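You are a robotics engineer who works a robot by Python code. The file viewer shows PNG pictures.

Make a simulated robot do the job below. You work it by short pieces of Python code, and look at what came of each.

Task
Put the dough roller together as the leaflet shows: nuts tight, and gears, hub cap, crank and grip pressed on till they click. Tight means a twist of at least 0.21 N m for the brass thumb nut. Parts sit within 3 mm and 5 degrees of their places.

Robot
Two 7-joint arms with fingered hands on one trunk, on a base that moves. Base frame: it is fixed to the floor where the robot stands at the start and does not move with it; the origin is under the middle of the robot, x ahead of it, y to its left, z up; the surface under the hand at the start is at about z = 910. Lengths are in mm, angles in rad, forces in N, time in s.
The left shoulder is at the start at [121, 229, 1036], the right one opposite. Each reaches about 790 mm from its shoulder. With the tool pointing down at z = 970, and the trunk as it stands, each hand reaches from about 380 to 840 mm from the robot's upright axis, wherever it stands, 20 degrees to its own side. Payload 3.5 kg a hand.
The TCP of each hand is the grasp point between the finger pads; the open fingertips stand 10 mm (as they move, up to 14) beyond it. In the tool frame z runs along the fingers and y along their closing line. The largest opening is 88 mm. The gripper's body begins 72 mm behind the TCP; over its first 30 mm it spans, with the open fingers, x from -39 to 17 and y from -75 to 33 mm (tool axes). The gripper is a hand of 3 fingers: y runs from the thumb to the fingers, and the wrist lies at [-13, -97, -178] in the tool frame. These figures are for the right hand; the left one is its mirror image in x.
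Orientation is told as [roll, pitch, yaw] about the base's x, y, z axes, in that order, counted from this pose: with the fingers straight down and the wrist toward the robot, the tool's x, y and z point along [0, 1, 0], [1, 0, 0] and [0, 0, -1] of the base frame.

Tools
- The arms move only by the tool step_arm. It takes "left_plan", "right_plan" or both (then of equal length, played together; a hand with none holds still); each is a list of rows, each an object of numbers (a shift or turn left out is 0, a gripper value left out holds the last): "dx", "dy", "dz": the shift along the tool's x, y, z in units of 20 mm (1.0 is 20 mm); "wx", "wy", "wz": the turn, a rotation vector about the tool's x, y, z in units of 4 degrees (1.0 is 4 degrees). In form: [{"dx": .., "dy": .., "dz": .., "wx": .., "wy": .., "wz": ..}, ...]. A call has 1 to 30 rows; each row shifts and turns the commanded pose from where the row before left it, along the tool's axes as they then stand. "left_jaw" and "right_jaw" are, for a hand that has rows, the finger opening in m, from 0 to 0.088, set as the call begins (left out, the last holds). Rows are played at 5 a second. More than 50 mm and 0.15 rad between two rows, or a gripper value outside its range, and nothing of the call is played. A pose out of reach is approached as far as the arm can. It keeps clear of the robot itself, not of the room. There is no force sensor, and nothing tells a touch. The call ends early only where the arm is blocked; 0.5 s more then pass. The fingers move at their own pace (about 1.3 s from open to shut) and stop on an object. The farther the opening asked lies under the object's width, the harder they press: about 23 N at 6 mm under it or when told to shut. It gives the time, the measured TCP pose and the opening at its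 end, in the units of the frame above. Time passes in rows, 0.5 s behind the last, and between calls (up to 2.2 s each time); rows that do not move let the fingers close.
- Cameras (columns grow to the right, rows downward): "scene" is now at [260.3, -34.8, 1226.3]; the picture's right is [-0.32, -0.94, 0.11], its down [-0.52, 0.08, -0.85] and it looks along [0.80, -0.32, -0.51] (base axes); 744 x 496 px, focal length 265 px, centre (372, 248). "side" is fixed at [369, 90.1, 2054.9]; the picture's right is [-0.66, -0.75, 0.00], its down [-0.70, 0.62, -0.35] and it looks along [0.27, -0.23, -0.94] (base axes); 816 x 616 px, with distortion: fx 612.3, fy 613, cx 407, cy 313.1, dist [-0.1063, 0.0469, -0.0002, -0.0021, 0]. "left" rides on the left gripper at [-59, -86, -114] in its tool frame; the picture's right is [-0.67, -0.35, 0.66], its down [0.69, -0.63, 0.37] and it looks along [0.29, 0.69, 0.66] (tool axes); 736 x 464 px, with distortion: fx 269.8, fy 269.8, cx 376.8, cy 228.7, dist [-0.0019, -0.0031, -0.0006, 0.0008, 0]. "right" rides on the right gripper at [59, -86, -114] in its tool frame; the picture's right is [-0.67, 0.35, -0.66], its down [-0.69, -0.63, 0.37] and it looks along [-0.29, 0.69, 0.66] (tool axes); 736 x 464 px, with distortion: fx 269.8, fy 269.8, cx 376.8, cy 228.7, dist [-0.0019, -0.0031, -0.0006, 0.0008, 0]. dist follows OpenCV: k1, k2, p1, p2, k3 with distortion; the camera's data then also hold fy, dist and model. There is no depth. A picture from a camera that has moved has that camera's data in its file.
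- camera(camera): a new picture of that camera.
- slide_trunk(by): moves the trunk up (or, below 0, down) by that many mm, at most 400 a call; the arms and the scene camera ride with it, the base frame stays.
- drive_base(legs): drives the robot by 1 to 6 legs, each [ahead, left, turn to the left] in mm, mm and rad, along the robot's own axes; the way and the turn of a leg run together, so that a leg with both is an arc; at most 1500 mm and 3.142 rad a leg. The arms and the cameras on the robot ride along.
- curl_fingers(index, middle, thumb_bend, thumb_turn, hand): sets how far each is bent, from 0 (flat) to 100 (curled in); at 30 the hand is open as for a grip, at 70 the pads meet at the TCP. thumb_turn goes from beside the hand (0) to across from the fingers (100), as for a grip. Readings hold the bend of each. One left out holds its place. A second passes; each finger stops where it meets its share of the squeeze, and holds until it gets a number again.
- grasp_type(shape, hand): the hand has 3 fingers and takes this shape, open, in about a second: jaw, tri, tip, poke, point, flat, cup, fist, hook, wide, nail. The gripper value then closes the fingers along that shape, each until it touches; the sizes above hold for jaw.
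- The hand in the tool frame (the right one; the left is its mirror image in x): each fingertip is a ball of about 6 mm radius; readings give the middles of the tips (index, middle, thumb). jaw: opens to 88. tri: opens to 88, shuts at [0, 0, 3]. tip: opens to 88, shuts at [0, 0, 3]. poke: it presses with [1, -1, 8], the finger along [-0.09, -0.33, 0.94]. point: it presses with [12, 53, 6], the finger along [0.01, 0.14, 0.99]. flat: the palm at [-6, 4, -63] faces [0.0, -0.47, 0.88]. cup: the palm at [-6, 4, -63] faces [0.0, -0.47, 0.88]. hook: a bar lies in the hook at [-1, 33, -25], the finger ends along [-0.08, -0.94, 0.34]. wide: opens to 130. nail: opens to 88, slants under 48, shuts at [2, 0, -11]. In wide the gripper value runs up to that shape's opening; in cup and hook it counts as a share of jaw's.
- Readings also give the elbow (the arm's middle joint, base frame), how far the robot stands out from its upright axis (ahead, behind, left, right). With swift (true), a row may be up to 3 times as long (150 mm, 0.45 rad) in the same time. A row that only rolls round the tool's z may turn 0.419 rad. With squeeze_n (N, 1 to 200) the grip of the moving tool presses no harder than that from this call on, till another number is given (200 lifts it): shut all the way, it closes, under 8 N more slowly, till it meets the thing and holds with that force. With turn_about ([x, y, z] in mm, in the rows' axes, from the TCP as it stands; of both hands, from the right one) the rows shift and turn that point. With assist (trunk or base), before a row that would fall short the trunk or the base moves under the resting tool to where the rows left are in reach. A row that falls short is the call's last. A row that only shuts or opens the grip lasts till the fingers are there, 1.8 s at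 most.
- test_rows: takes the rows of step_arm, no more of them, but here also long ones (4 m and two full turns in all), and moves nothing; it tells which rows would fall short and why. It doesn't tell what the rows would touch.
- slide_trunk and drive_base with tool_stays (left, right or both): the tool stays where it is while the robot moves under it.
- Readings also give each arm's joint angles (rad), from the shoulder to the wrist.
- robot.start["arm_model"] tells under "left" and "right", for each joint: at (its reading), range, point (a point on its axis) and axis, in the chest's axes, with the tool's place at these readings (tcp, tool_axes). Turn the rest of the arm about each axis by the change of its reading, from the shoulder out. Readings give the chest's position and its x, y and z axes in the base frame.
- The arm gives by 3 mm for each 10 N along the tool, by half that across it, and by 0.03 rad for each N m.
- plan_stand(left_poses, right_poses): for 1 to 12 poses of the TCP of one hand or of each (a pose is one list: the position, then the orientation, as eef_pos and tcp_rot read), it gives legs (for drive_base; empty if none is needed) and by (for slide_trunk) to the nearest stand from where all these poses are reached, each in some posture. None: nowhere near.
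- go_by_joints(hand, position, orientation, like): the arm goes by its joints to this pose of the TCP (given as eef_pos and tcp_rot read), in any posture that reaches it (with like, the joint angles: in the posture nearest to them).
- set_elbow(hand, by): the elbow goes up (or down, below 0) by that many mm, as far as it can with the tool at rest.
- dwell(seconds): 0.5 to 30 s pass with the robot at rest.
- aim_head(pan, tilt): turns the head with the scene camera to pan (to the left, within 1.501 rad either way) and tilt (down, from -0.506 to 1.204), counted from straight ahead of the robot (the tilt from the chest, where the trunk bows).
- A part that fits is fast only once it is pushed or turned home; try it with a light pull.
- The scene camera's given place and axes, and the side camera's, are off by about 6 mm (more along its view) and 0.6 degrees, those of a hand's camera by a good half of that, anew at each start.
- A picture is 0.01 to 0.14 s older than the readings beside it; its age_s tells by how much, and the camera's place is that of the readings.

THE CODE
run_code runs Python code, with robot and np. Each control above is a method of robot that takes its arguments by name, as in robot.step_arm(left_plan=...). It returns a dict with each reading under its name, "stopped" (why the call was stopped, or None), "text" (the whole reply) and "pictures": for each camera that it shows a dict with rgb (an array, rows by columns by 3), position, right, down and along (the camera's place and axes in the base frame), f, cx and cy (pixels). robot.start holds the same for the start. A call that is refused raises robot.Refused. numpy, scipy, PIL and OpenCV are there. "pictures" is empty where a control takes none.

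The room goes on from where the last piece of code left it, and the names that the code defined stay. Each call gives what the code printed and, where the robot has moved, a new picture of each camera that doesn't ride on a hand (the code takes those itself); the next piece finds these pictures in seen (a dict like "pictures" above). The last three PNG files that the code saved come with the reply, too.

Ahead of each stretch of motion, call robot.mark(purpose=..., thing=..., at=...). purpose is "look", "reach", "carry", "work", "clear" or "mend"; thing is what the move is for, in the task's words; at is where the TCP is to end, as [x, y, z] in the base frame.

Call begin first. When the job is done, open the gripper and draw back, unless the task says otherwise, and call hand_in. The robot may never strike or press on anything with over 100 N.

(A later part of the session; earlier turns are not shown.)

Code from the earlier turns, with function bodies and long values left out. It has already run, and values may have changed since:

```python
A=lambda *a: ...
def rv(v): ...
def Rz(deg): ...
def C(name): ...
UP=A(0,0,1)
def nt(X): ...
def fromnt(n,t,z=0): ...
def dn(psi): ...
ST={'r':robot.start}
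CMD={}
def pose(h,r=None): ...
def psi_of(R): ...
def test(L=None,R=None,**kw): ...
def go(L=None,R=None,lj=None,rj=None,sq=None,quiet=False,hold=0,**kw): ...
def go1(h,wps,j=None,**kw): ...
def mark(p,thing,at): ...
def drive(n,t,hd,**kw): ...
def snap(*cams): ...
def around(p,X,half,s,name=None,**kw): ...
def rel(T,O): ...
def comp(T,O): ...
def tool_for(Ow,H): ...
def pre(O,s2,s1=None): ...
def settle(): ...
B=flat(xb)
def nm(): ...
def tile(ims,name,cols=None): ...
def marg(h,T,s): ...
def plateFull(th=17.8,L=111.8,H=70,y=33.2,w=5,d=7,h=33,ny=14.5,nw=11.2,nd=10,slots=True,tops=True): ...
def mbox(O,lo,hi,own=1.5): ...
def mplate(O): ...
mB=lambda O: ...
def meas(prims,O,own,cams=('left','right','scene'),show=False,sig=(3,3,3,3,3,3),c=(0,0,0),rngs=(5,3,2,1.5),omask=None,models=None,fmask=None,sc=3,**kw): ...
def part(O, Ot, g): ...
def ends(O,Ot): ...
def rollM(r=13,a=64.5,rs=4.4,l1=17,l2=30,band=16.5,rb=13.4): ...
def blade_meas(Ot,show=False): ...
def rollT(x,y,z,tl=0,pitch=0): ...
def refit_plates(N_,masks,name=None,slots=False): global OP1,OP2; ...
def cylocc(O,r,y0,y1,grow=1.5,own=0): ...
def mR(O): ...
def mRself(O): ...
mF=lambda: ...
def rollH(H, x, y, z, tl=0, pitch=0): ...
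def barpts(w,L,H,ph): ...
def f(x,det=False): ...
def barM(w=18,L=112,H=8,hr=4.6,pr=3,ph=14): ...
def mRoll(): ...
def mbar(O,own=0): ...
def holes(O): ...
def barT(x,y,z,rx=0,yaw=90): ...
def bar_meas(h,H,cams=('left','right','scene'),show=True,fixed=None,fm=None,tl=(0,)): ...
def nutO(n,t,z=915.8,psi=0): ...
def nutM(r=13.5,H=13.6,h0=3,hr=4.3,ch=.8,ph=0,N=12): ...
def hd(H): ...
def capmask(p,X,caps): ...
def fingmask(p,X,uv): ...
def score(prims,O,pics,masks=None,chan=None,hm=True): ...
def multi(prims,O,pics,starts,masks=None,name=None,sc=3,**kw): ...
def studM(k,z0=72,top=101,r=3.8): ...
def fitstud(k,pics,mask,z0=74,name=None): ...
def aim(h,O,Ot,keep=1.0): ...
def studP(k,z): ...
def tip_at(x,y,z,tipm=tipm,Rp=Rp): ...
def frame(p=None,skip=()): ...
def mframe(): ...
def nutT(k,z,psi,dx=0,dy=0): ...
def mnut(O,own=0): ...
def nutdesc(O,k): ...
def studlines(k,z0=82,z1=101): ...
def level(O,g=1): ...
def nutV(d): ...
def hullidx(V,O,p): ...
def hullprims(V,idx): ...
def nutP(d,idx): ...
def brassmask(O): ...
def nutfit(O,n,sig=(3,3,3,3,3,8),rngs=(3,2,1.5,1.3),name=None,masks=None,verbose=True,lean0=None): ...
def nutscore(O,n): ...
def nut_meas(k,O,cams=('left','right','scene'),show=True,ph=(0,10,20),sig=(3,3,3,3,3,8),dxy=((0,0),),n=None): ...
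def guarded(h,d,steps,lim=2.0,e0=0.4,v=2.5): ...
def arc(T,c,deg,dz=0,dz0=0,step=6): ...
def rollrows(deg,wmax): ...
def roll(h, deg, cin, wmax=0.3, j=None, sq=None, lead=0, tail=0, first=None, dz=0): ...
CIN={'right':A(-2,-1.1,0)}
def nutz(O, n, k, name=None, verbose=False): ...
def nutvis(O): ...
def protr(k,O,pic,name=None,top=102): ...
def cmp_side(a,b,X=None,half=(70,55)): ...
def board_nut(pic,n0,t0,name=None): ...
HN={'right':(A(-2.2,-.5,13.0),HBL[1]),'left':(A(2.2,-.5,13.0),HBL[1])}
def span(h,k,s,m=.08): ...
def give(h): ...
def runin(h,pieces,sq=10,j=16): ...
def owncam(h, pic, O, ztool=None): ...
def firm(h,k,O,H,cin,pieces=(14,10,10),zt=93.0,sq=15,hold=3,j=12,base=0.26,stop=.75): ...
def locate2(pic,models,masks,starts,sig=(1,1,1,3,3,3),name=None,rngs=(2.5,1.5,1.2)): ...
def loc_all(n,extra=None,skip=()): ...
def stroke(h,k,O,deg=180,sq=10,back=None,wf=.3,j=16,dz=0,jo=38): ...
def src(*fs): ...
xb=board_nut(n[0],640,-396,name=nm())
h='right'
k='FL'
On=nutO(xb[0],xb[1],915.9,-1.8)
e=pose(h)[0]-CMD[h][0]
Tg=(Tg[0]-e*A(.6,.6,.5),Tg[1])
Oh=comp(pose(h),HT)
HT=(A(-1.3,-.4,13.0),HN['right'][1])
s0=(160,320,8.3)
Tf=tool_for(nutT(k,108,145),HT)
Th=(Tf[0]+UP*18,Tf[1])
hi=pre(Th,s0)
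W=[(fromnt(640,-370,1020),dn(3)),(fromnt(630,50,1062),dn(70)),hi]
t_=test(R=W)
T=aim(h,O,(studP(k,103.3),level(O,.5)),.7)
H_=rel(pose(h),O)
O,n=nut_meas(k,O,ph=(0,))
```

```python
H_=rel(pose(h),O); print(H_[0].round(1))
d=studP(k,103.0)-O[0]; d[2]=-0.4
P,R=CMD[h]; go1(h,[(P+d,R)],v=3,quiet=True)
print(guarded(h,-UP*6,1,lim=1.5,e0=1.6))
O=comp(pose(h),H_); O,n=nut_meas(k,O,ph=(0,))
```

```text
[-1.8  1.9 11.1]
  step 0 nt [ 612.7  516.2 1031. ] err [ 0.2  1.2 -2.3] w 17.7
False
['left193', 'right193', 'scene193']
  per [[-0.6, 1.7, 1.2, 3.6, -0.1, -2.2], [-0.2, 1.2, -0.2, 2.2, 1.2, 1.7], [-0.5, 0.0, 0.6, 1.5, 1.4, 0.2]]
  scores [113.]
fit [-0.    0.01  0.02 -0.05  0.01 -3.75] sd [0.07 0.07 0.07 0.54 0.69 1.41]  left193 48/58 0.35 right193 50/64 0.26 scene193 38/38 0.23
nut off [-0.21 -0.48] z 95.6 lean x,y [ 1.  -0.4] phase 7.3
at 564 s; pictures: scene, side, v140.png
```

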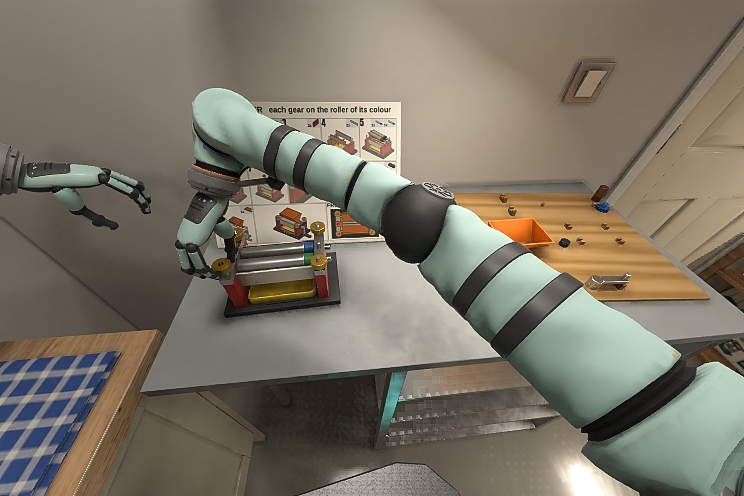

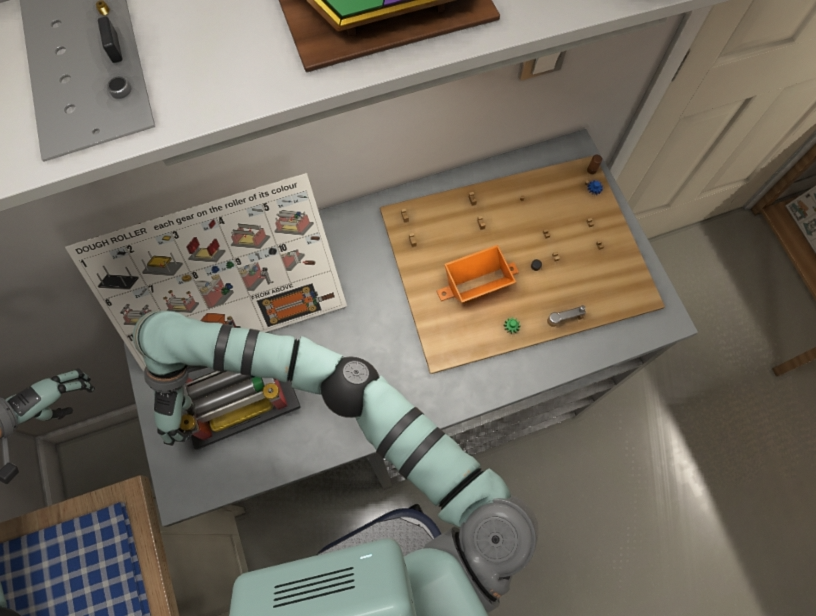

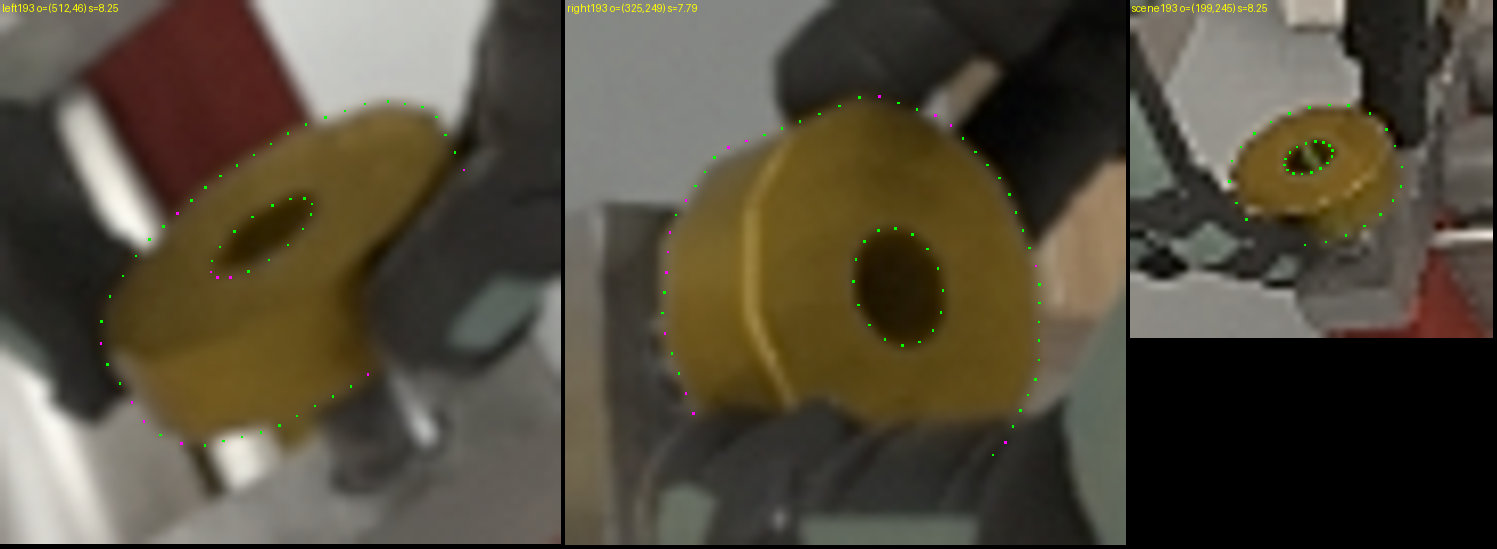

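```python
H_=rel(pose(h),O); print(H_[0].round(1))
print(guarded(h,-UP*8.8,1,lim=1.5,e0=1.6))
O=comp(pose(h),H_); O,n=nut_meas(k,O,ph=(0,))
print(rel(pose(h),O)[0].round(1),ST['r'][h+'_fingertips'],CIN)
```

```text
[-1.6  1.3 11.7]
  step 0 nt [ 612.8  516.6 1023.3] err [ 0.4  1.6 -1.2] w 17.7
False
['left194', 'right194', 'scene194']
  per [[0.3, 1.3, 0.7, 3.6, 1.8, -4.3], [-0.9, 1.3, 0.7, 1.4, 2.9, 0.8], [-0.5, 0.1, 0.6, 1.2, 1.4, 0.8]]
  scores [106.]
fit [ 0.01  0.01 -0.    0.03 -0.02  0.05] sd [0.07 0.07 0.07 0.52 0.76 1.36]  left194 50/58 0.32 right194 55/61 0.36 scene194 36/38 0.37
nut off [-0.49 -0.59] z 87.8 lean x,y [1.  0.4] phase 9.6
[-0.9  1.4 11.8] [[7.6, 14.3, 4.2], [-7.6, 14.6, 2.6], [0.7, -19.4, 2.3]] {'right': array([-1.2, -1. ,  0. ]), 'left': array([ 1.7, -1. ,  0. ])}
at 565 s; pictures: scene, side, v141.png
```

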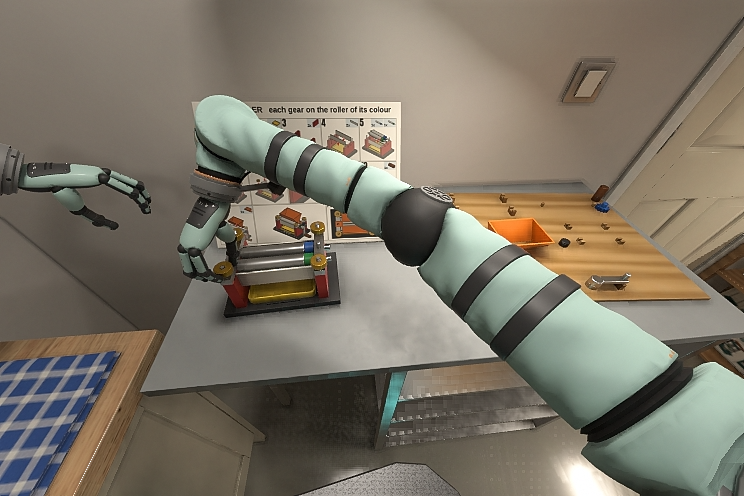

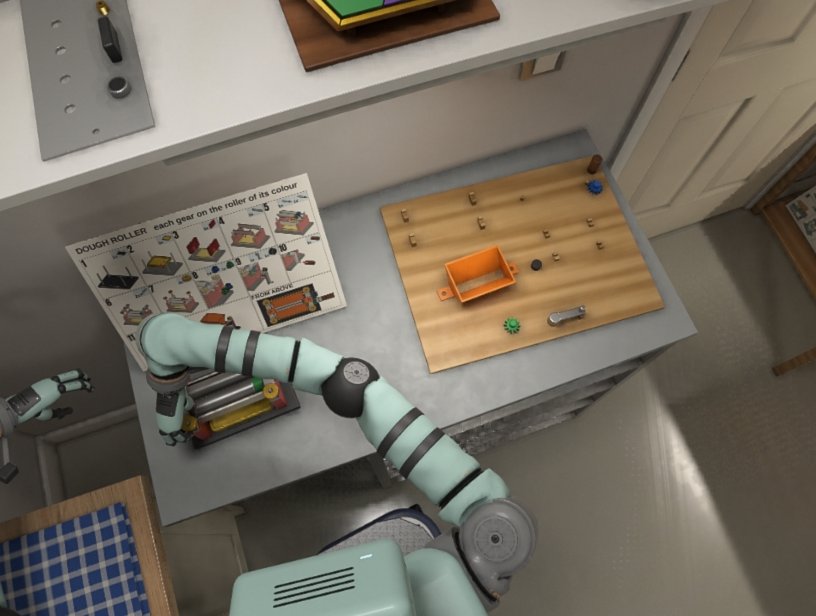

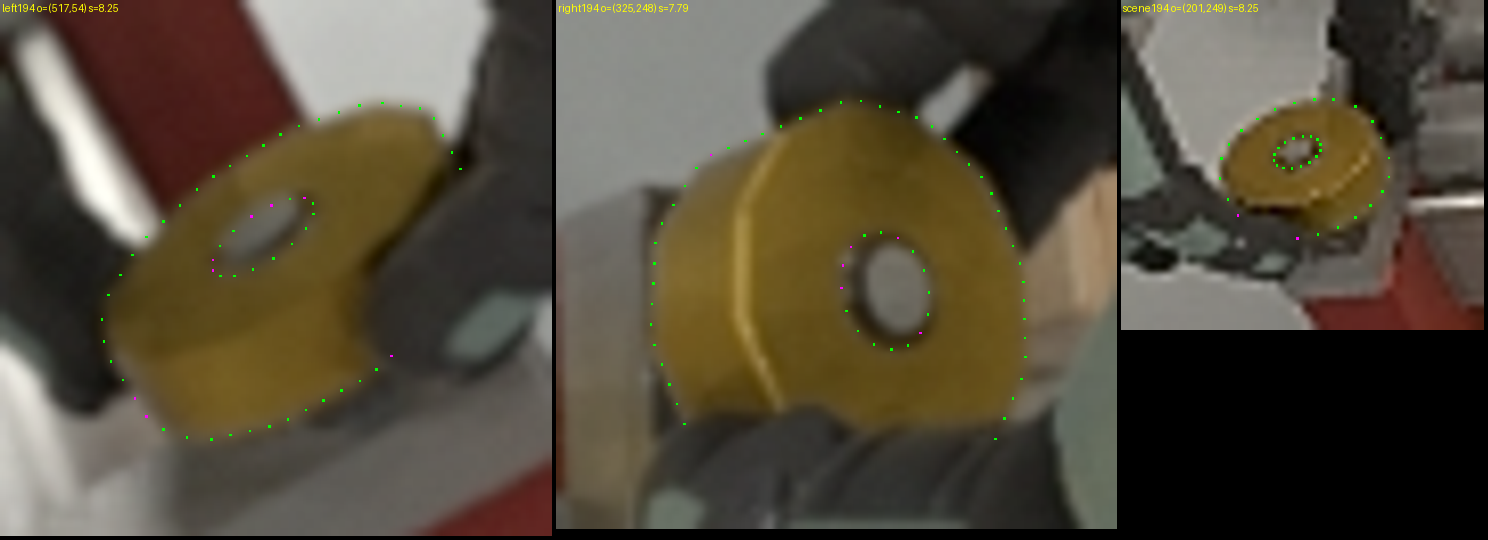

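```python
mark('work','brass thumb nut',pose(h)[0])
CIN[h]=A(-1.2,-0.3,0)
O,e,sp_=stroke(h,k,O,deg=180,dz=-0.6)
print(e,sp_,(pose(h)[0]-B[0])[2])
```

```text
r t569 nt [ 613.6  517.7 1022.8] psi -35.0 z [ 0.02  0.02 -1.  ] err [-0.7  1.  -1.1] rot [ 0.1  -0.31 -0.04] w 20.1 q [ 2.1  0.1 -1.6  1.2  2.2 -2.2  3. ] el [ 503.  272. 1251.]
['right195']
  tips [[7.5, 15.2, 3.9], [-7.9, 16.2, 2.5], [0.0, -17.9, 2.0]] spread -0.2
r t572 nt [ 613.1  516.8 1022.2] psi 145.2 z [ 0.01  0.02 -1.  ] err [ 0.6  1.8 -1.7] rot [0.49 0.05 0.22] w 39.1 q [ 1.7  0.1 -0.8  0.8  2.5 -2.1 -0.6] el [ 542.  228. 1142.]
['left196', 'right196', 'scene196']
  per [[-0.1, 1.4, 1.2, 1.3, 0.2, -3.3], [-1.2, 0.8, -0.2, 0.3, 2.0, 1.4], [-0.5, 0.1, 0.7, 1.7, 1.3, 0.2]]
   nut off [-0.36 -0.53] z 87.0 lean x,y [0. 0.] phase 11.3 in hand [-0.6  1.3 11.5] protr (np.float64(1.52), np.float64(12.4), 48)
1.2419073681403263 -0.20000000000000018 98.5054678253772
at 572 s; pictures: scene, side
```

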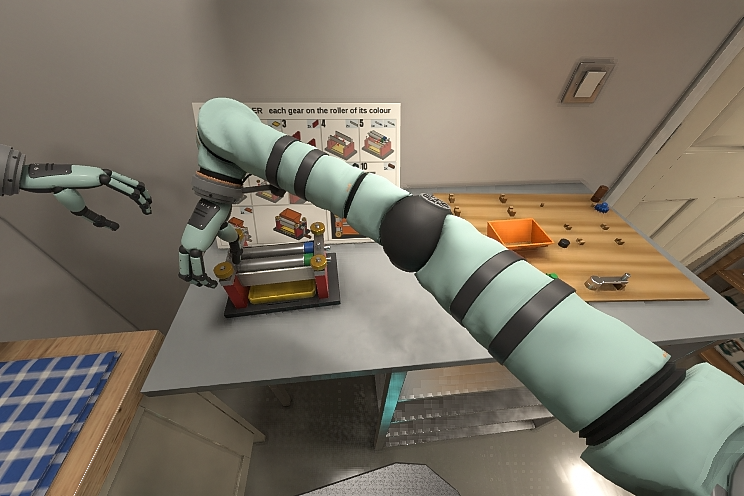

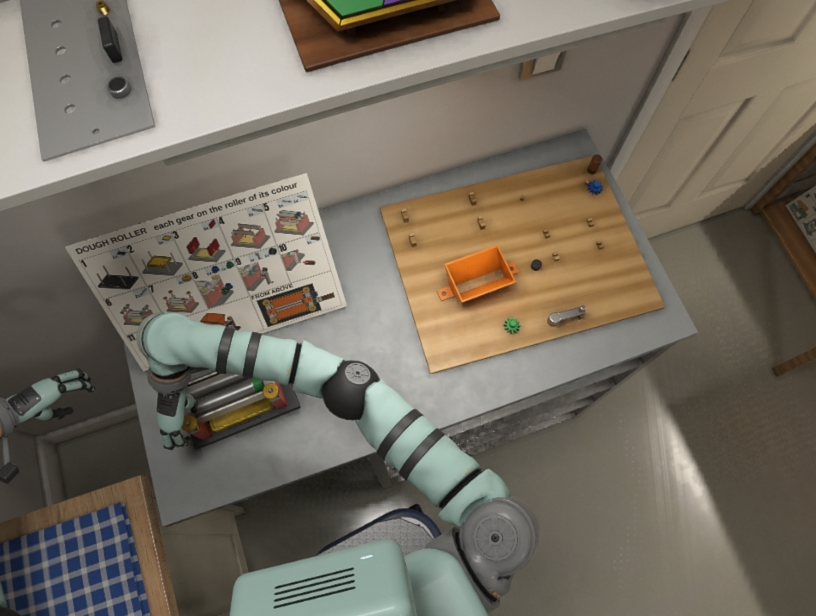

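```python
for i in range(3):
    O,e,sp_=stroke(h,k,O,deg=180,dz=-0.6)
    print(round(e,1),round(sp_,1),(pose(h)[0]-B[0])[2].round(1))
    if e>3.5 or abs(sp_)>4: break
```

```text
r t576 nt [ 613.1  519.  1021.4] psi -35.0 z [ 0.01  0.02 -1.  ] err [-1.2  2.3 -1.9] rot [ 0.24  0.09 -0.04] w 22.9 q [ 2.1  0.1 -1.6  1.1  2.2 -2.1  3. ] el [ 500.  274. 1250.]
['right197']
  tips [[7.4, 17.1, 3.9], [-7.3, 18.2, 3.1], [0.0, -17.4, 2.7]] spread 0.1
r t580 nt [ 611.3  517.1 1021.8] psi 145.2 z [ 0.01  0.02 -1.  ] err [-1.2  2.  -1.5] rot [ 0.18 -0.01  0.22] w 38.4 q [ 1.7  0.1 -0.8  0.8  2.5 -2.1 -0.6] el [ 543.  230. 1140.]
['left198', 'right198', 'scene198']
  per [[-0.1, 1.4, 1.3, 1.2, 0.4, -3.1], [-0.3, -0.0, -1.1, -1.1, 2.5, -1.6], [-0.4, 0.2, 0.4, 1.2, 1.1, 0.8]]
   nut off [-0.43 -0.58] z 86.3 lean x,y [0. 0.] phase 12.9 in hand [-1.4 -0.2 11.8] protr (np.float64(2.05), np.float64(13.5), 46)
2.6 0.1 98.1
r t584 nt [ 612.7  518.8 1020.6] psi -34.7 z [ 0.02  0.02 -1.  ] err [-1.6  2.2 -2.1] rot [ 0.27 -0.28  0.31] w 22.1 q [ 2.1  0.1 -1.6  1.2  2.2 -2.2  3. ] el [ 502.  272. 1247.]
['right199']
  tips [[7.1, 16.8, 3.0], [-6.7, 17.0, 3.6], [0.2, -17.3, 2.0]] spread -0.0
r t587 nt [ 610.2  516.7 1020.4] psi 145.2 z [ 0.01  0.02 -1.  ] err [-2.2  1.6 -2.3] rot [0.17 0.28 0.16] w 36.6 q [ 1.7  0.1 -0.8  0.8  2.5 -2.1 -0.6] el [ 543.  227. 1144.]
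['left200', 'right200', 'scene200']
  per [[-0.4, 2.7, 1.0, 3.4, 1.7, -3.0], [-1.1, 1.1, 0.1, 1.0, 2.4, 0.7], [-0.5, 0.1, 0.6, 1.5, 1.2, 0.7]]
   nut off [-0.33 -0.43] z 85.9 lean x,y [0. 0.] phase 17.2 in hand [-2.6 -0.9 10.9] protr (np.float64(2.65), np.float64(12.8), 42)
2.7 -0.0 96.7
r t591 nt [ 614.2  516.4 1019.6] psi -35.0 z [ 0.02  0.01 -1.  ] err [-0.1 -0.3 -2.5] rot [-0.01 -0.57  0.02] w 20.9 q [ 2.2  0.1 -1.6  1.2  2.2 -2.1  3. ] el [ 499.  276. 1253.]
['right201']
  tips [[7.5, 15.6, 2.9], [-8.4, 15.0, 2.7], [-0.2, -18.3, 1.6]] spread -0.3
r t594 nt [ 611.7  515.7 1020.3] psi 145.3 z [ 0.01  0.02 -1.  ] err [-0.8  0.6 -1.8] rot [0.11 0.11 0.33] w 37.3 q [ 1.7  0.1 -0.8  0.8  2.5 -2.1 -0.6] el [ 542.  228. 1144.]
['left202', 'right202', 'scene202']
  per [[-0.4, 2.5, 1.0, 3.5, 1.7, -3.6], [-0.3, 1.4, 0.1, 1.3, 0.6, 0.8], [-0.6, 0.1, 0.8, 1.9, 1.3, 0.0]]
   nut off [-0.39 -0.53] z 85.2 lean x,y [0. 0.] phase 13.8 in hand [-2.4  0.9 11.5] protr (np.float64(3.09), np.float64(15.0), 43)
0.3 -0.3 96.6
at 594 s; pictures: scene, side
```

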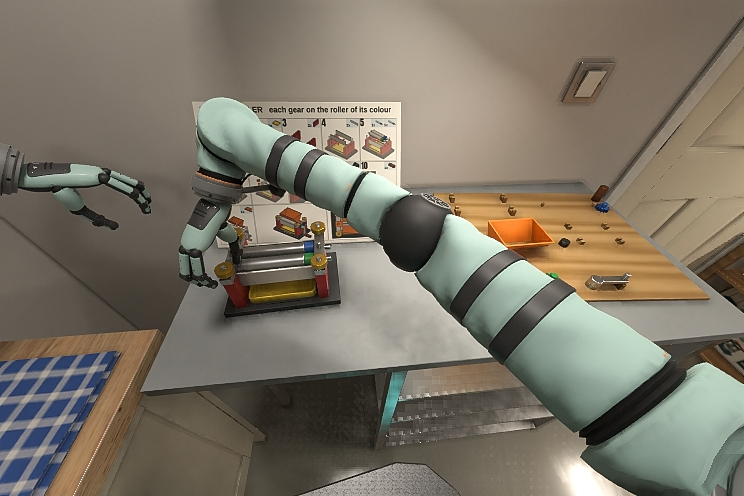

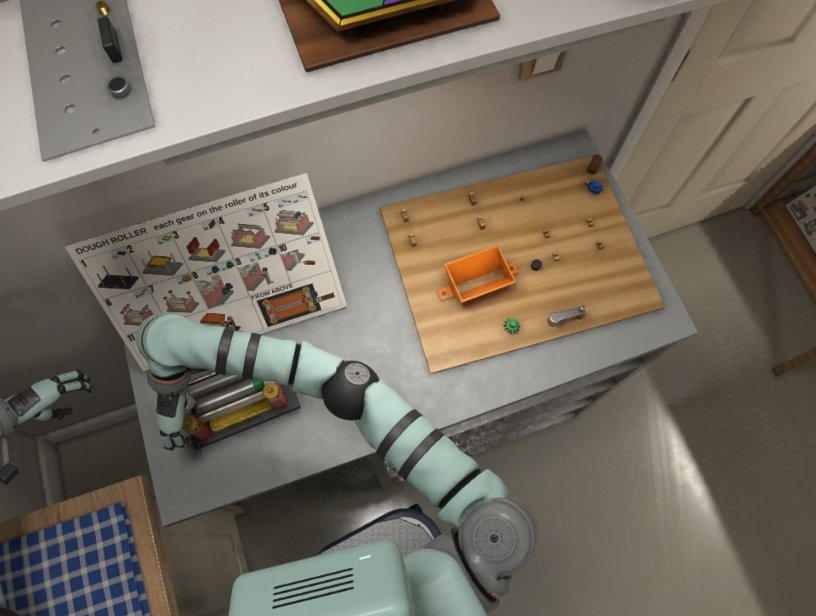

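```python
for i in range(3):
    O,e,sp_=stroke(h,k,O,deg=180,dz=0)
    print(round(e,1),round(sp_,1),(pose(h)[0]-B[0])[2].round(1))
    if e>3.8 or abs(sp_)>3 or (O[0]-B[0])[2]<83.75: break
```

```text
r t598 nt [ 614.1  517.2 1020.1] psi -34.8 z [ 0.02  0.02 -1.  ] err [-0.2  0.6 -2. ] rot [ 0.19 -0.29  0.19] w 20.8 q [ 2.1  0.1 -1.6  1.2  2.2 -2.2  3. ] el [ 500.  275. 1253.]
['right203']
  tips [[6.9, 16.3, 3.3], [-7.9, 15.6, 4.3], [-0.1, -17.6, 1.7]] spread -0.4
r t602 nt [ 612.6  516.1 1019.9] psi 145.3 z [ 0.01  0.02 -1.  ] err [ 0.1  1.1 -2.2] rot [0.08 0.06 0.27] w 38.4 q [ 1.7  0.1 -0.8  0.8  2.5 -2.1 -0.6] el [ 542.  228. 1145.]
['left204', 'right204', 'scene204']
  per [[-0.3, 2.5, 1.1, 3.7, 1.8, -3.5], [-0.8, 0.8, -1.0, -0.3, 1.2, 0.4], [-0.7, 0.1, 0.8, 2.2, 1.1, 0.3]]
   nut off [-0.45 -0.5 ] z 84.6 lean x,y [0. 0.] phase 12.8 in hand [-1.5  1.5 11.6] protr (np.float64(3.93), np.float64(12.0), 48)
0.6 -0.4 96.2
r t606 nt [ 613.6  516.  1019.4] psi -34.7 z [ 0.01  0.02 -1.  ] err [-0.7 -0.7 -2.7] rot [ 0.14 -0.05  0.25] w 23.0 q [ 2.1  0.1 -1.6  1.2  2.2 -2.1  3. ] el [ 501.  276. 1249.]
['right205']
  tips [[6.9, 16.9, 3.5], [-7.6, 17.0, 1.9], [0.9, -17.1, 1.6]] spread -1.2
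r t609 nt [ 611.9  516.4 1021.3] psi 145.3 z [ 0.01  0.02 -1.  ] err [-0.6  1.3 -0.8] rot [0.13 0.23 0.27] w 37.7 q [ 1.7  0.1 -0.8  0.8  2.5 -2.1 -0.6] el [ 540.  227. 1143.]
['left206', 'right206', 'scene206']
  per [[-0.4, 1.8, 1.6, 1.7, 1.7, -4.0], [-1.1, 0.8, 0.4, 1.3, 2.4, 0.3], [-0.5, 0.2, 0.7, 1.1, 1.2, 0.6]]
   nut off [-0.39 -0.46] z 83.9 lean x,y [0. 0.] phase 13.8 in hand [-1.8  0.7 13.8] protr (np.float64(4.15), np.float64(14.6), 42)
1.0 -1.2 97.6
r t612 nt [ 613.1  518.4 1020.2] psi -34.6 z [ 0.01  0.01 -1.  ] err [-1.2  1.8 -1.9] rot [ 0.03 -0.11  0.37] w 24.1 q [ 2.2  0.1 -1.6  1.2  2.2 -2.1  2.9] el [ 497.  276. 1254.]
['right207']
  tips [[6.9, 16.8, 2.9], [-8.0, 17.1, 2.5], [-0.3, -16.6, 2.5]] spread -0.2
r t616 nt [ 611.7  515.4 1020.8] psi 145.4 z [ 0.01  0.02 -1.  ] err [-0.8  0.4 -1.3] rot [0.24 0.09 0.39] w 37.9 q [ 1.7  0.1 -0.8  0.8  2.5 -2.1 -0.6] el [ 540.  231. 1144.]
['left208', 'right208', 'scene208']
  per [[-0.4, 2.7, 1.4, 3.0, 1.4, -2.6], [-0.4, 1.0, -0.4, 0.7, 1.1, -0.4], [-0.7, 0.0, 0.7, 2.1, 1.0, -0.1]]
   nut off [-0.46 -0.38] z 83.3 lean x,y [0. 0.] phase 15.4 in hand [-2.6  1.2 13.9] protr (np.float64(4.96), np.float64(14.8), 45)
2.2 -0.2 97.1
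at 616 s; pictures: scene, side
```

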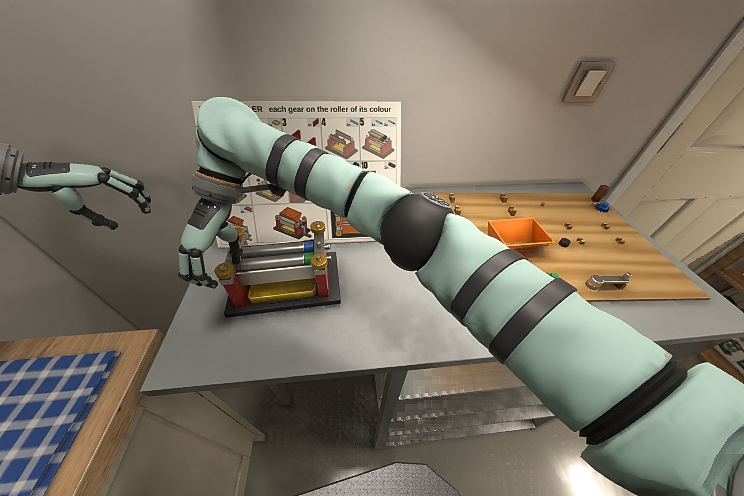

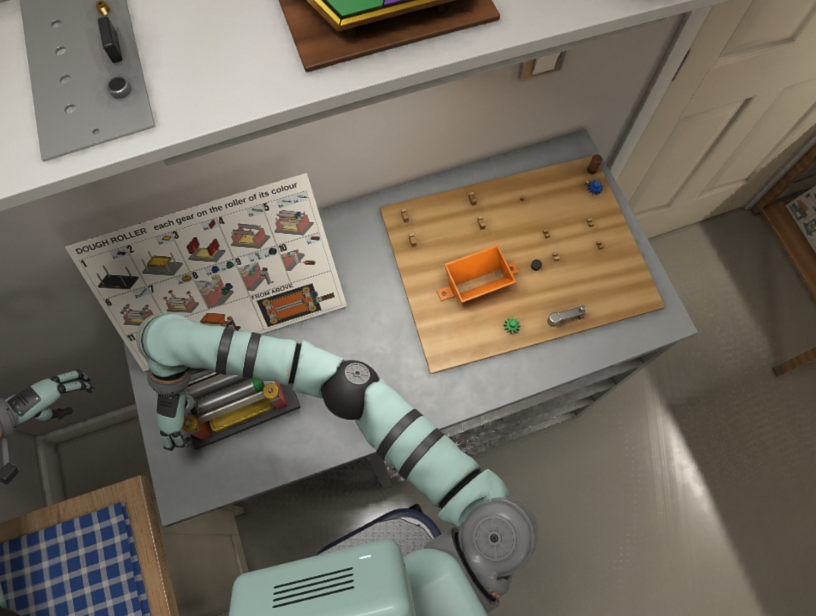

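```python
print(runin(h,[75,30,25,25]))
n=snap(h); print(owncam(h,n[0],O),protr(k,O,n[0]))
```

```text
r t619 nt [ 611.6  515.7 1020.4] psi 70.1 z [ 0.01  0.02 -1.  ] err [-0.8 -0.9 -1.7] rot [ 0.37 -0.05  0.1 ] w 23.5 q [ 1.6  0.4 -1.1  1.6  1.6 -1.3  0.8] el [ 571.  130. 1148.]
   turned 75 give 0.9 [[6.2, 16.5, 2.6], [-6.1, 17.4, 2.7], [-1.5, -18.4, 2.0]]
r t620 nt [ 610.9  519.1 1020. ] psi 40.4 z [ 0.01  0.02 -1.  ] err [-2.   2.1 -2.1] rot [ 0.19 -0.06  0.37] w 22.7 q [ 1.8  0.4 -1.2  1.7  1.5 -1.5  1.6] el [ 568.  155. 1182.]
   turned 105 give 1.9 [[6.0, 15.3, 3.2], [-6.6, 17.2, 3.1], [0.4, -17.2, 1.3]]
r t621 nt [ 612.   518.5 1021.4] psi 15.4 z [ 0.01  0.02 -1.  ] err [-1.4  1.4 -0.7] rot [0.19 0.08 0.39] w 21.7 q [ 1.9  0.3 -1.3  1.6  1.6 -1.8  2.1] el [ 552.  190. 1217.]
   turned 130 give 1.9 [[7.2, 15.3, 2.8], [-6.6, 17.2, 3.1], [0.6, -17.1, 3.4]]
r t622 nt [ 613.   520.4 1020.1] psi -9.8 z [ 0.01  0.01 -1.  ] err [-1.   3.4 -2. ] rot [ 0.02 -0.1   0.24] w 22.2 q [ 2.1  0.2 -1.5  1.4  1.9 -2.   2.6] el [ 525.  233. 1245.]
   turned 155 give 2.7 [[7.2, 14.3, 3.2], [-6.9, 17.0, 3.7], [0.7, -16.7, 1.6]]
(155, False)
['right209']
(array([-4.6,  1.7]), np.float64(26.0), np.float64(13.1), 20) (np.float64(5.42), np.float64(26.9), 25)
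at 622 s; pictures: scene, side
```

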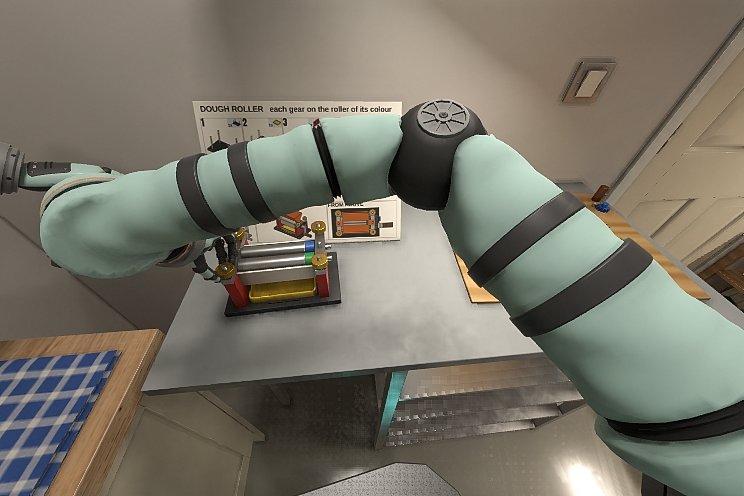

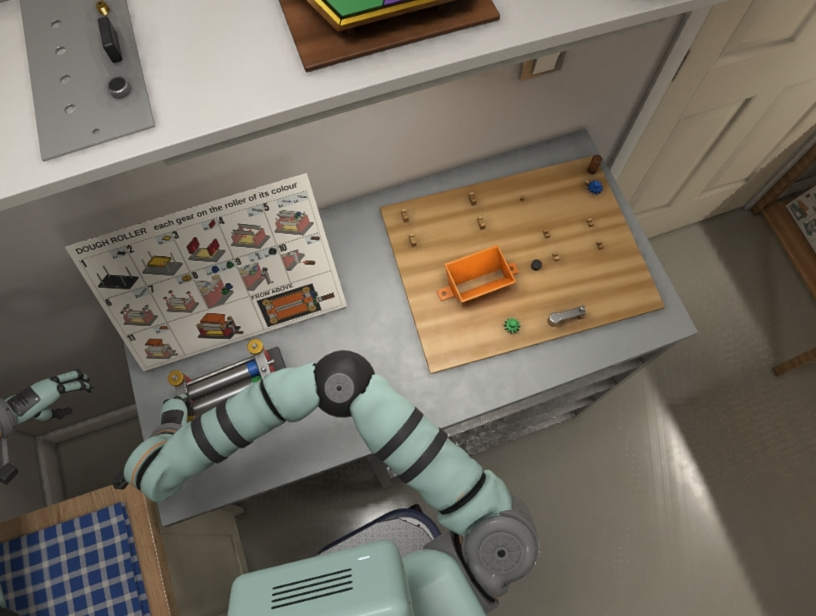

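```python
roll(h,-(130-psi_of(CMD[h][1])),CIN[h],.4,j=36,lead=1)
n=snap('left','right','scene'); loc_all(n,mnut(O)); 
O=nutz((O[0]-UP*.3,Rz(26-21.4)),n,k); print(nutdesc(O,k),'in hand',rel(pose(h),O)[0].round(1),protr(k,O,n[1]))
oc=owncam(h,n[1],O); print(oc)
tile([around(C(q),O[0]+UP*6,(60,55),5,grid=0,gam=.7) for q in n[:2]],nm(),2)
```

```text
r t625 nt [ 612.2  516.6 1020. ] psi 130.6 z [ 0.01  0.02 -1.  ] err [-0.1  1.3 -2.1] rot [0.31 0.33 0.6 ] w 35.8 q [ 1.6  0.2 -0.9  1.   2.4 -1.8 -0.5] el [ 550.  194. 1134.]
['left210', 'right210', 'scene210']
  per [[-0.3, 2.6, 1.4, 2.9, 0.9, -2.8], [-0.7, 1.4, -0.3, 0.2, 0.8, 1.7], [-0.5, 0.2, 0.7, 1.8, 1.2, 0.1]]
nut off [-0.29 -0.47] z 83.3 lean x,y [0. 0.] phase 24.4 in hand [-1.2  1.  13.1] (np.float64(4.98), np.float64(26.2), 40)
(array([-2.4, -0.1]), np.float64(27.2), np.float64(13.0), 28)
left210 origin (494, 38) s 5
right210 origin (299, 235) s 5
at 625 s; pictures: scene, side, v142.png
```

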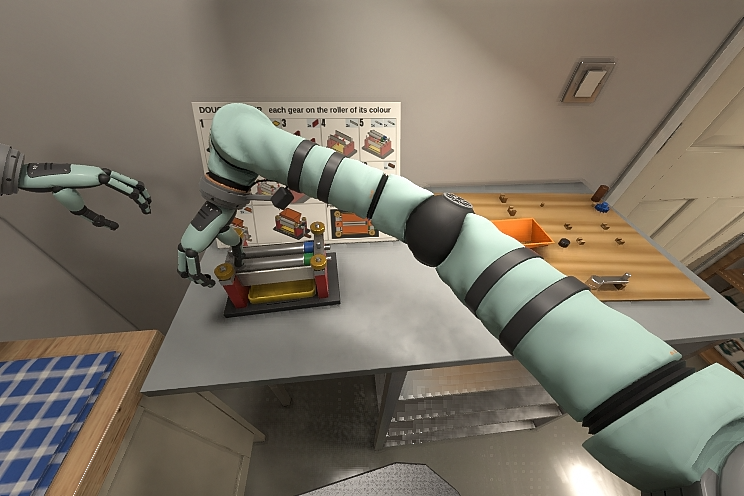

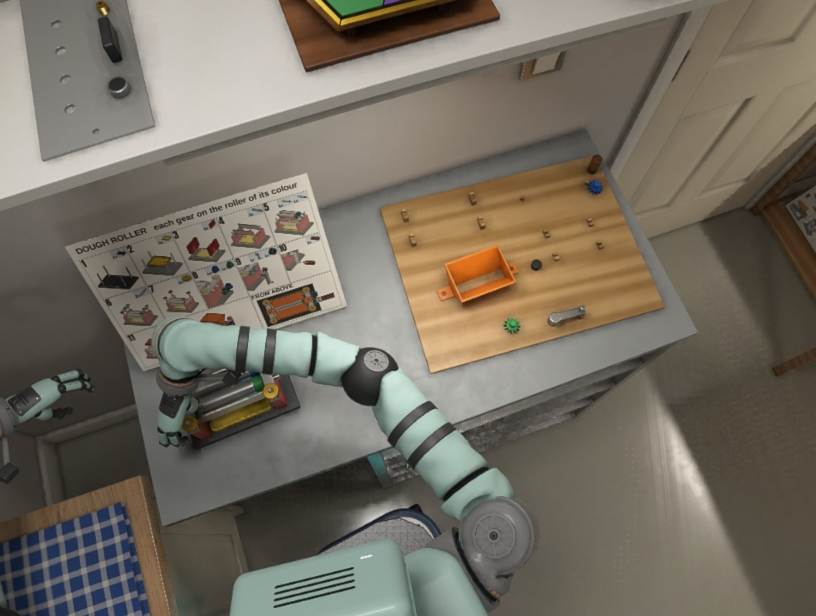

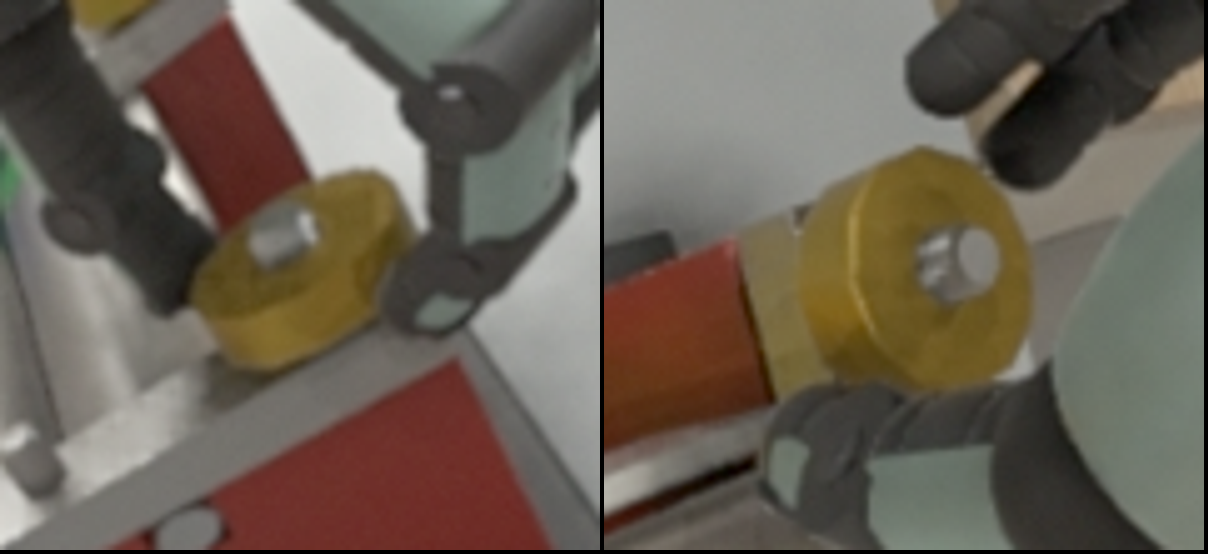

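```python
firm(h,k,O,oc[0],(-1.2,-1),pieces=(16,10,10,10),zt=92.7,sq=17,base=.3,stop=.62)
```

```text
r t627 nt [ 614.3  515.4 1018. ] psi 130.5 z [ 0.01  0.02 -1.  ] err [ 1.7 -1.3 -0.5] rot [0.08 0.07 0.49] w 21.6 q [ 1.6  0.2 -0.9  1.   2.4 -1.8 -0.5] el [ 552.  197. 1134.]
[[7.9, 15.7, 2.6], [-6.7, 16.7, 1.6], [0.7, -16.5, 1.6]]
['right211']
(array([-2.1,  1. ]), np.float64(28.3), np.float64(11.0), 24)
r t628 nt [ 612.8  517.2 1018.1] psi 114.4 z [ 0.01  0.01 -1.  ] err [ 0.2  0.1 -0.4] rot [ 0.02 -0.17  0.44] w 20.5 q [ 1.6  0.3 -0.9  1.2  2.2 -1.6 -0.2] el [ 561.  167. 1130.]
['right212']
   tips [[8.3, 14.0, 3.0], [-6.7, 16.7, 1.6], [-4.2, -18.1, 1.8]] wrist give 0.14 deg side [ 0.8  1.9 -0.1] spread 5.1 (array([-1.7, -1.3]), np.float64(21.9), np.float64(11.1), 30) (np.float64(5.09), np.float64(22.5), 43)
r t629 nt [ 612.8  516.5 1017.9] psi 104.8 z [ 0.01  0.01 -1.  ] err [ 0.  -0.8 -0.6] rot [-0.19 -0.09  0.76] w 20.4 q [ 1.6  0.3 -1.   1.3  2.1 -1.5 -0. ] el [ 566.  156. 1129.]
['right213']
   tips [[7.5, 15.3, 2.3], [-8.2, 15.0, 3.0], [-3.2, -16.5, 1.7]] wrist give 0.46 deg side [1.5 0.8 0.1] spread 3.0 (array([-0.2, -0.1]), np.float64(27.3), np.float64(10.9), 30) (np.float64(5.14), np.float64(24.9), 41)
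r t630 nt [ 613.1  516.2 1017.9] psi 94.8 z [ 0.02  0.02 -1.  ] err [ 0.2 -1.4 -0.6] rot [ 0.2  -0.27  0.78] w 20.1 q [ 1.6  0.4 -1.   1.4  1.9 -1.4  0.2] el [ 567.  141. 1133.]
['right214']
   tips [[7.5, 15.3, 2.3], [-7.5, 15.4, 3.0], [-3.3, -18.6, 1.5]] wrist give 0.48 deg side [1.5 0.  0.1] spread 3.4 (array([-2.6,  1.3]), np.float64(17.5), np.float64(10.9), 28) (np.float64(5.31), np.float64(22.3), 39)
r t632 nt [ 609.4  520.2 1019.6] psi 84.4 z [ 0.01  0.02 -1.  ] err [-3.7  2.5  1.1] rot [0.14 0.13 0.36] w 16.3 q [ 1.6  0.4 -1.   1.5  1.8 -1.3  0.4] el [ 568.  139. 1142.]
['right215']
   tips [[6.6, 10.3, 1.5], [-6.5, 14.4, 2.0], [11.2, -10.8, 1.2]] wrist give 0.06 deg side [ 5.7  3.2 -1.6] spread -11.0 (array([-3.2, -1.7]), np.float64(14.4), np.float64(12.6), 0) (np.float64(6.19), np.float64(4.1), 10)
right211 origin (312, 236) s 5.5
right212 origin (312, 237) s 5.5
right213 origin (312, 239) s 5.5
right214 origin (308, 236) s 5.5
right215 origin (315, 247) s 5.5
at 631 s; pictures: scene, side, v143.png
```

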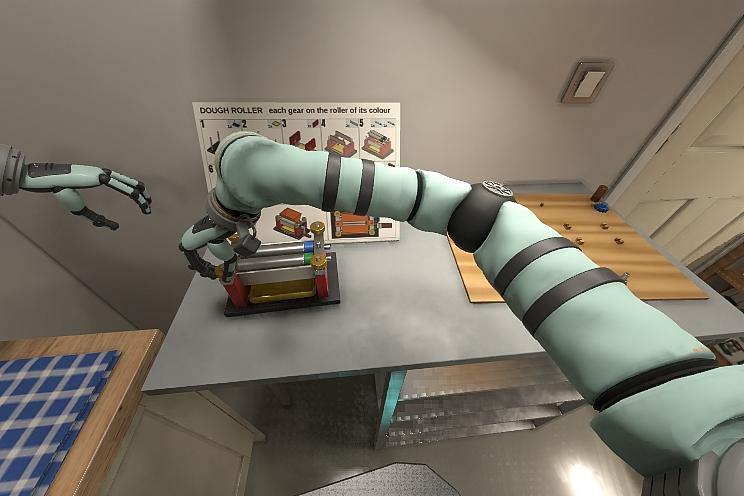

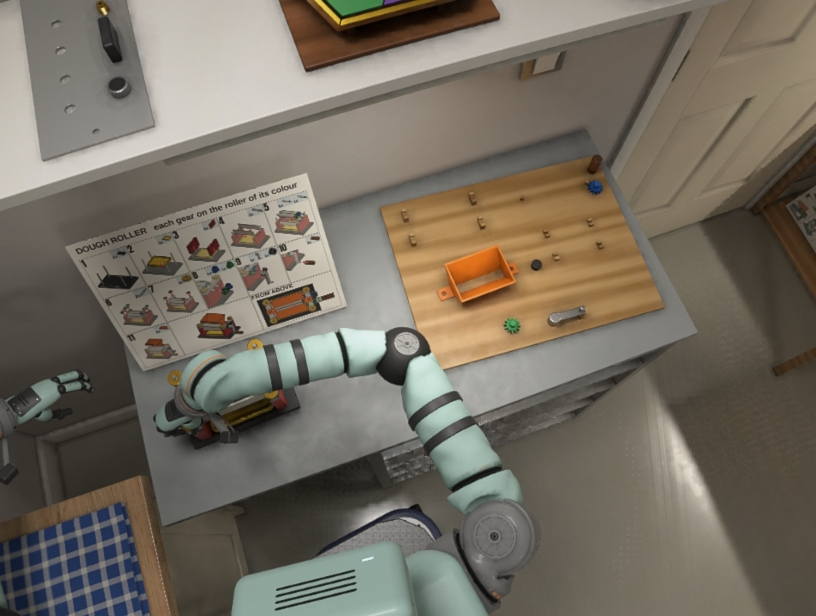

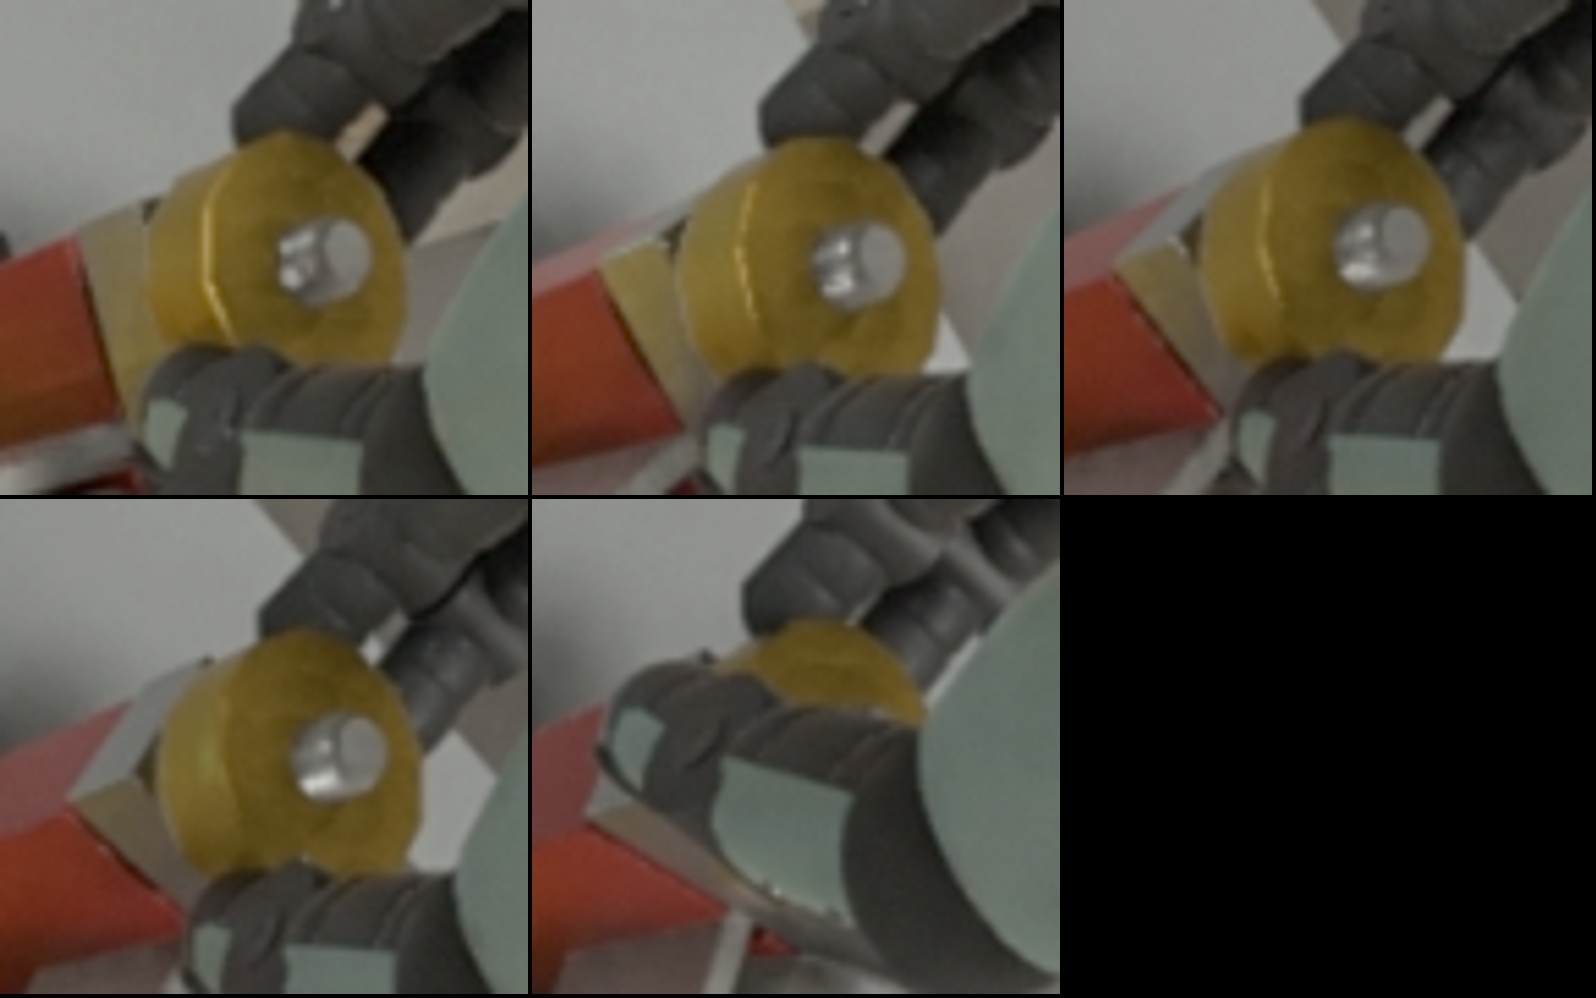

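```python
roll(h,-(127-psi_of(CMD[h][1])),CIN[h],.3,j=36,lead=2)
n=snap('left','right','scene'); loc_all(n,mnut(O)); 
O=nutz((O[0],Rz(22-21.4)),n,k); print(nutdesc(O,k),'in hand',rel(pose(h),O)[0].round(1),protr(k,O,n[1]))
oc=owncam(h,n[1],O); print(oc, ST['r'][h+'_fingertips'])
tile([around(C(q),O[0]+UP*6,(60,55),5,grid=0,gam=.7) for q in n[:2]],nm(),2)
```

```text
r t635 nt [ 613.6  518.3 1016.9] psi 127.4 z [ 0.01  0.02 -1.  ] err [ 1.   1.6 -1.6] rot [0.23 0.16 0.4 ] w 35.5 q [ 1.6  0.2 -0.9  1.1  2.3 -1.7 -0.4] el [ 555.  189. 1132.]
['left216', 'right216', 'scene216']
  per [[-0.6, 2.6, 1.2, 2.4, 0.8, -1.8], [-0.0, 1.5, -0.1, -0.0, 0.2, -0.0], [-0.7, 0.1, 0.7, 1.4, 1.1, 0.4]]
nut off [-0.49 -0.36] z 83.3 lean x,y [0. 0.] phase 20.7 in hand [1.  0.8 9.9] (np.float64(4.73), np.float64(18.0), 45)
(array([ 0.7, -0.3]), np.float64(16.5), np.float64(9.9), 33) [[6.6, 24.3, 2.9], [-7.5, 24.4, 4.1], [0.6, -24.5, 2.0]]
left216 origin (494, 38) s 5
right216 origin (299, 231) s 5
at 635 s; pictures: scene, side, v144.png
```

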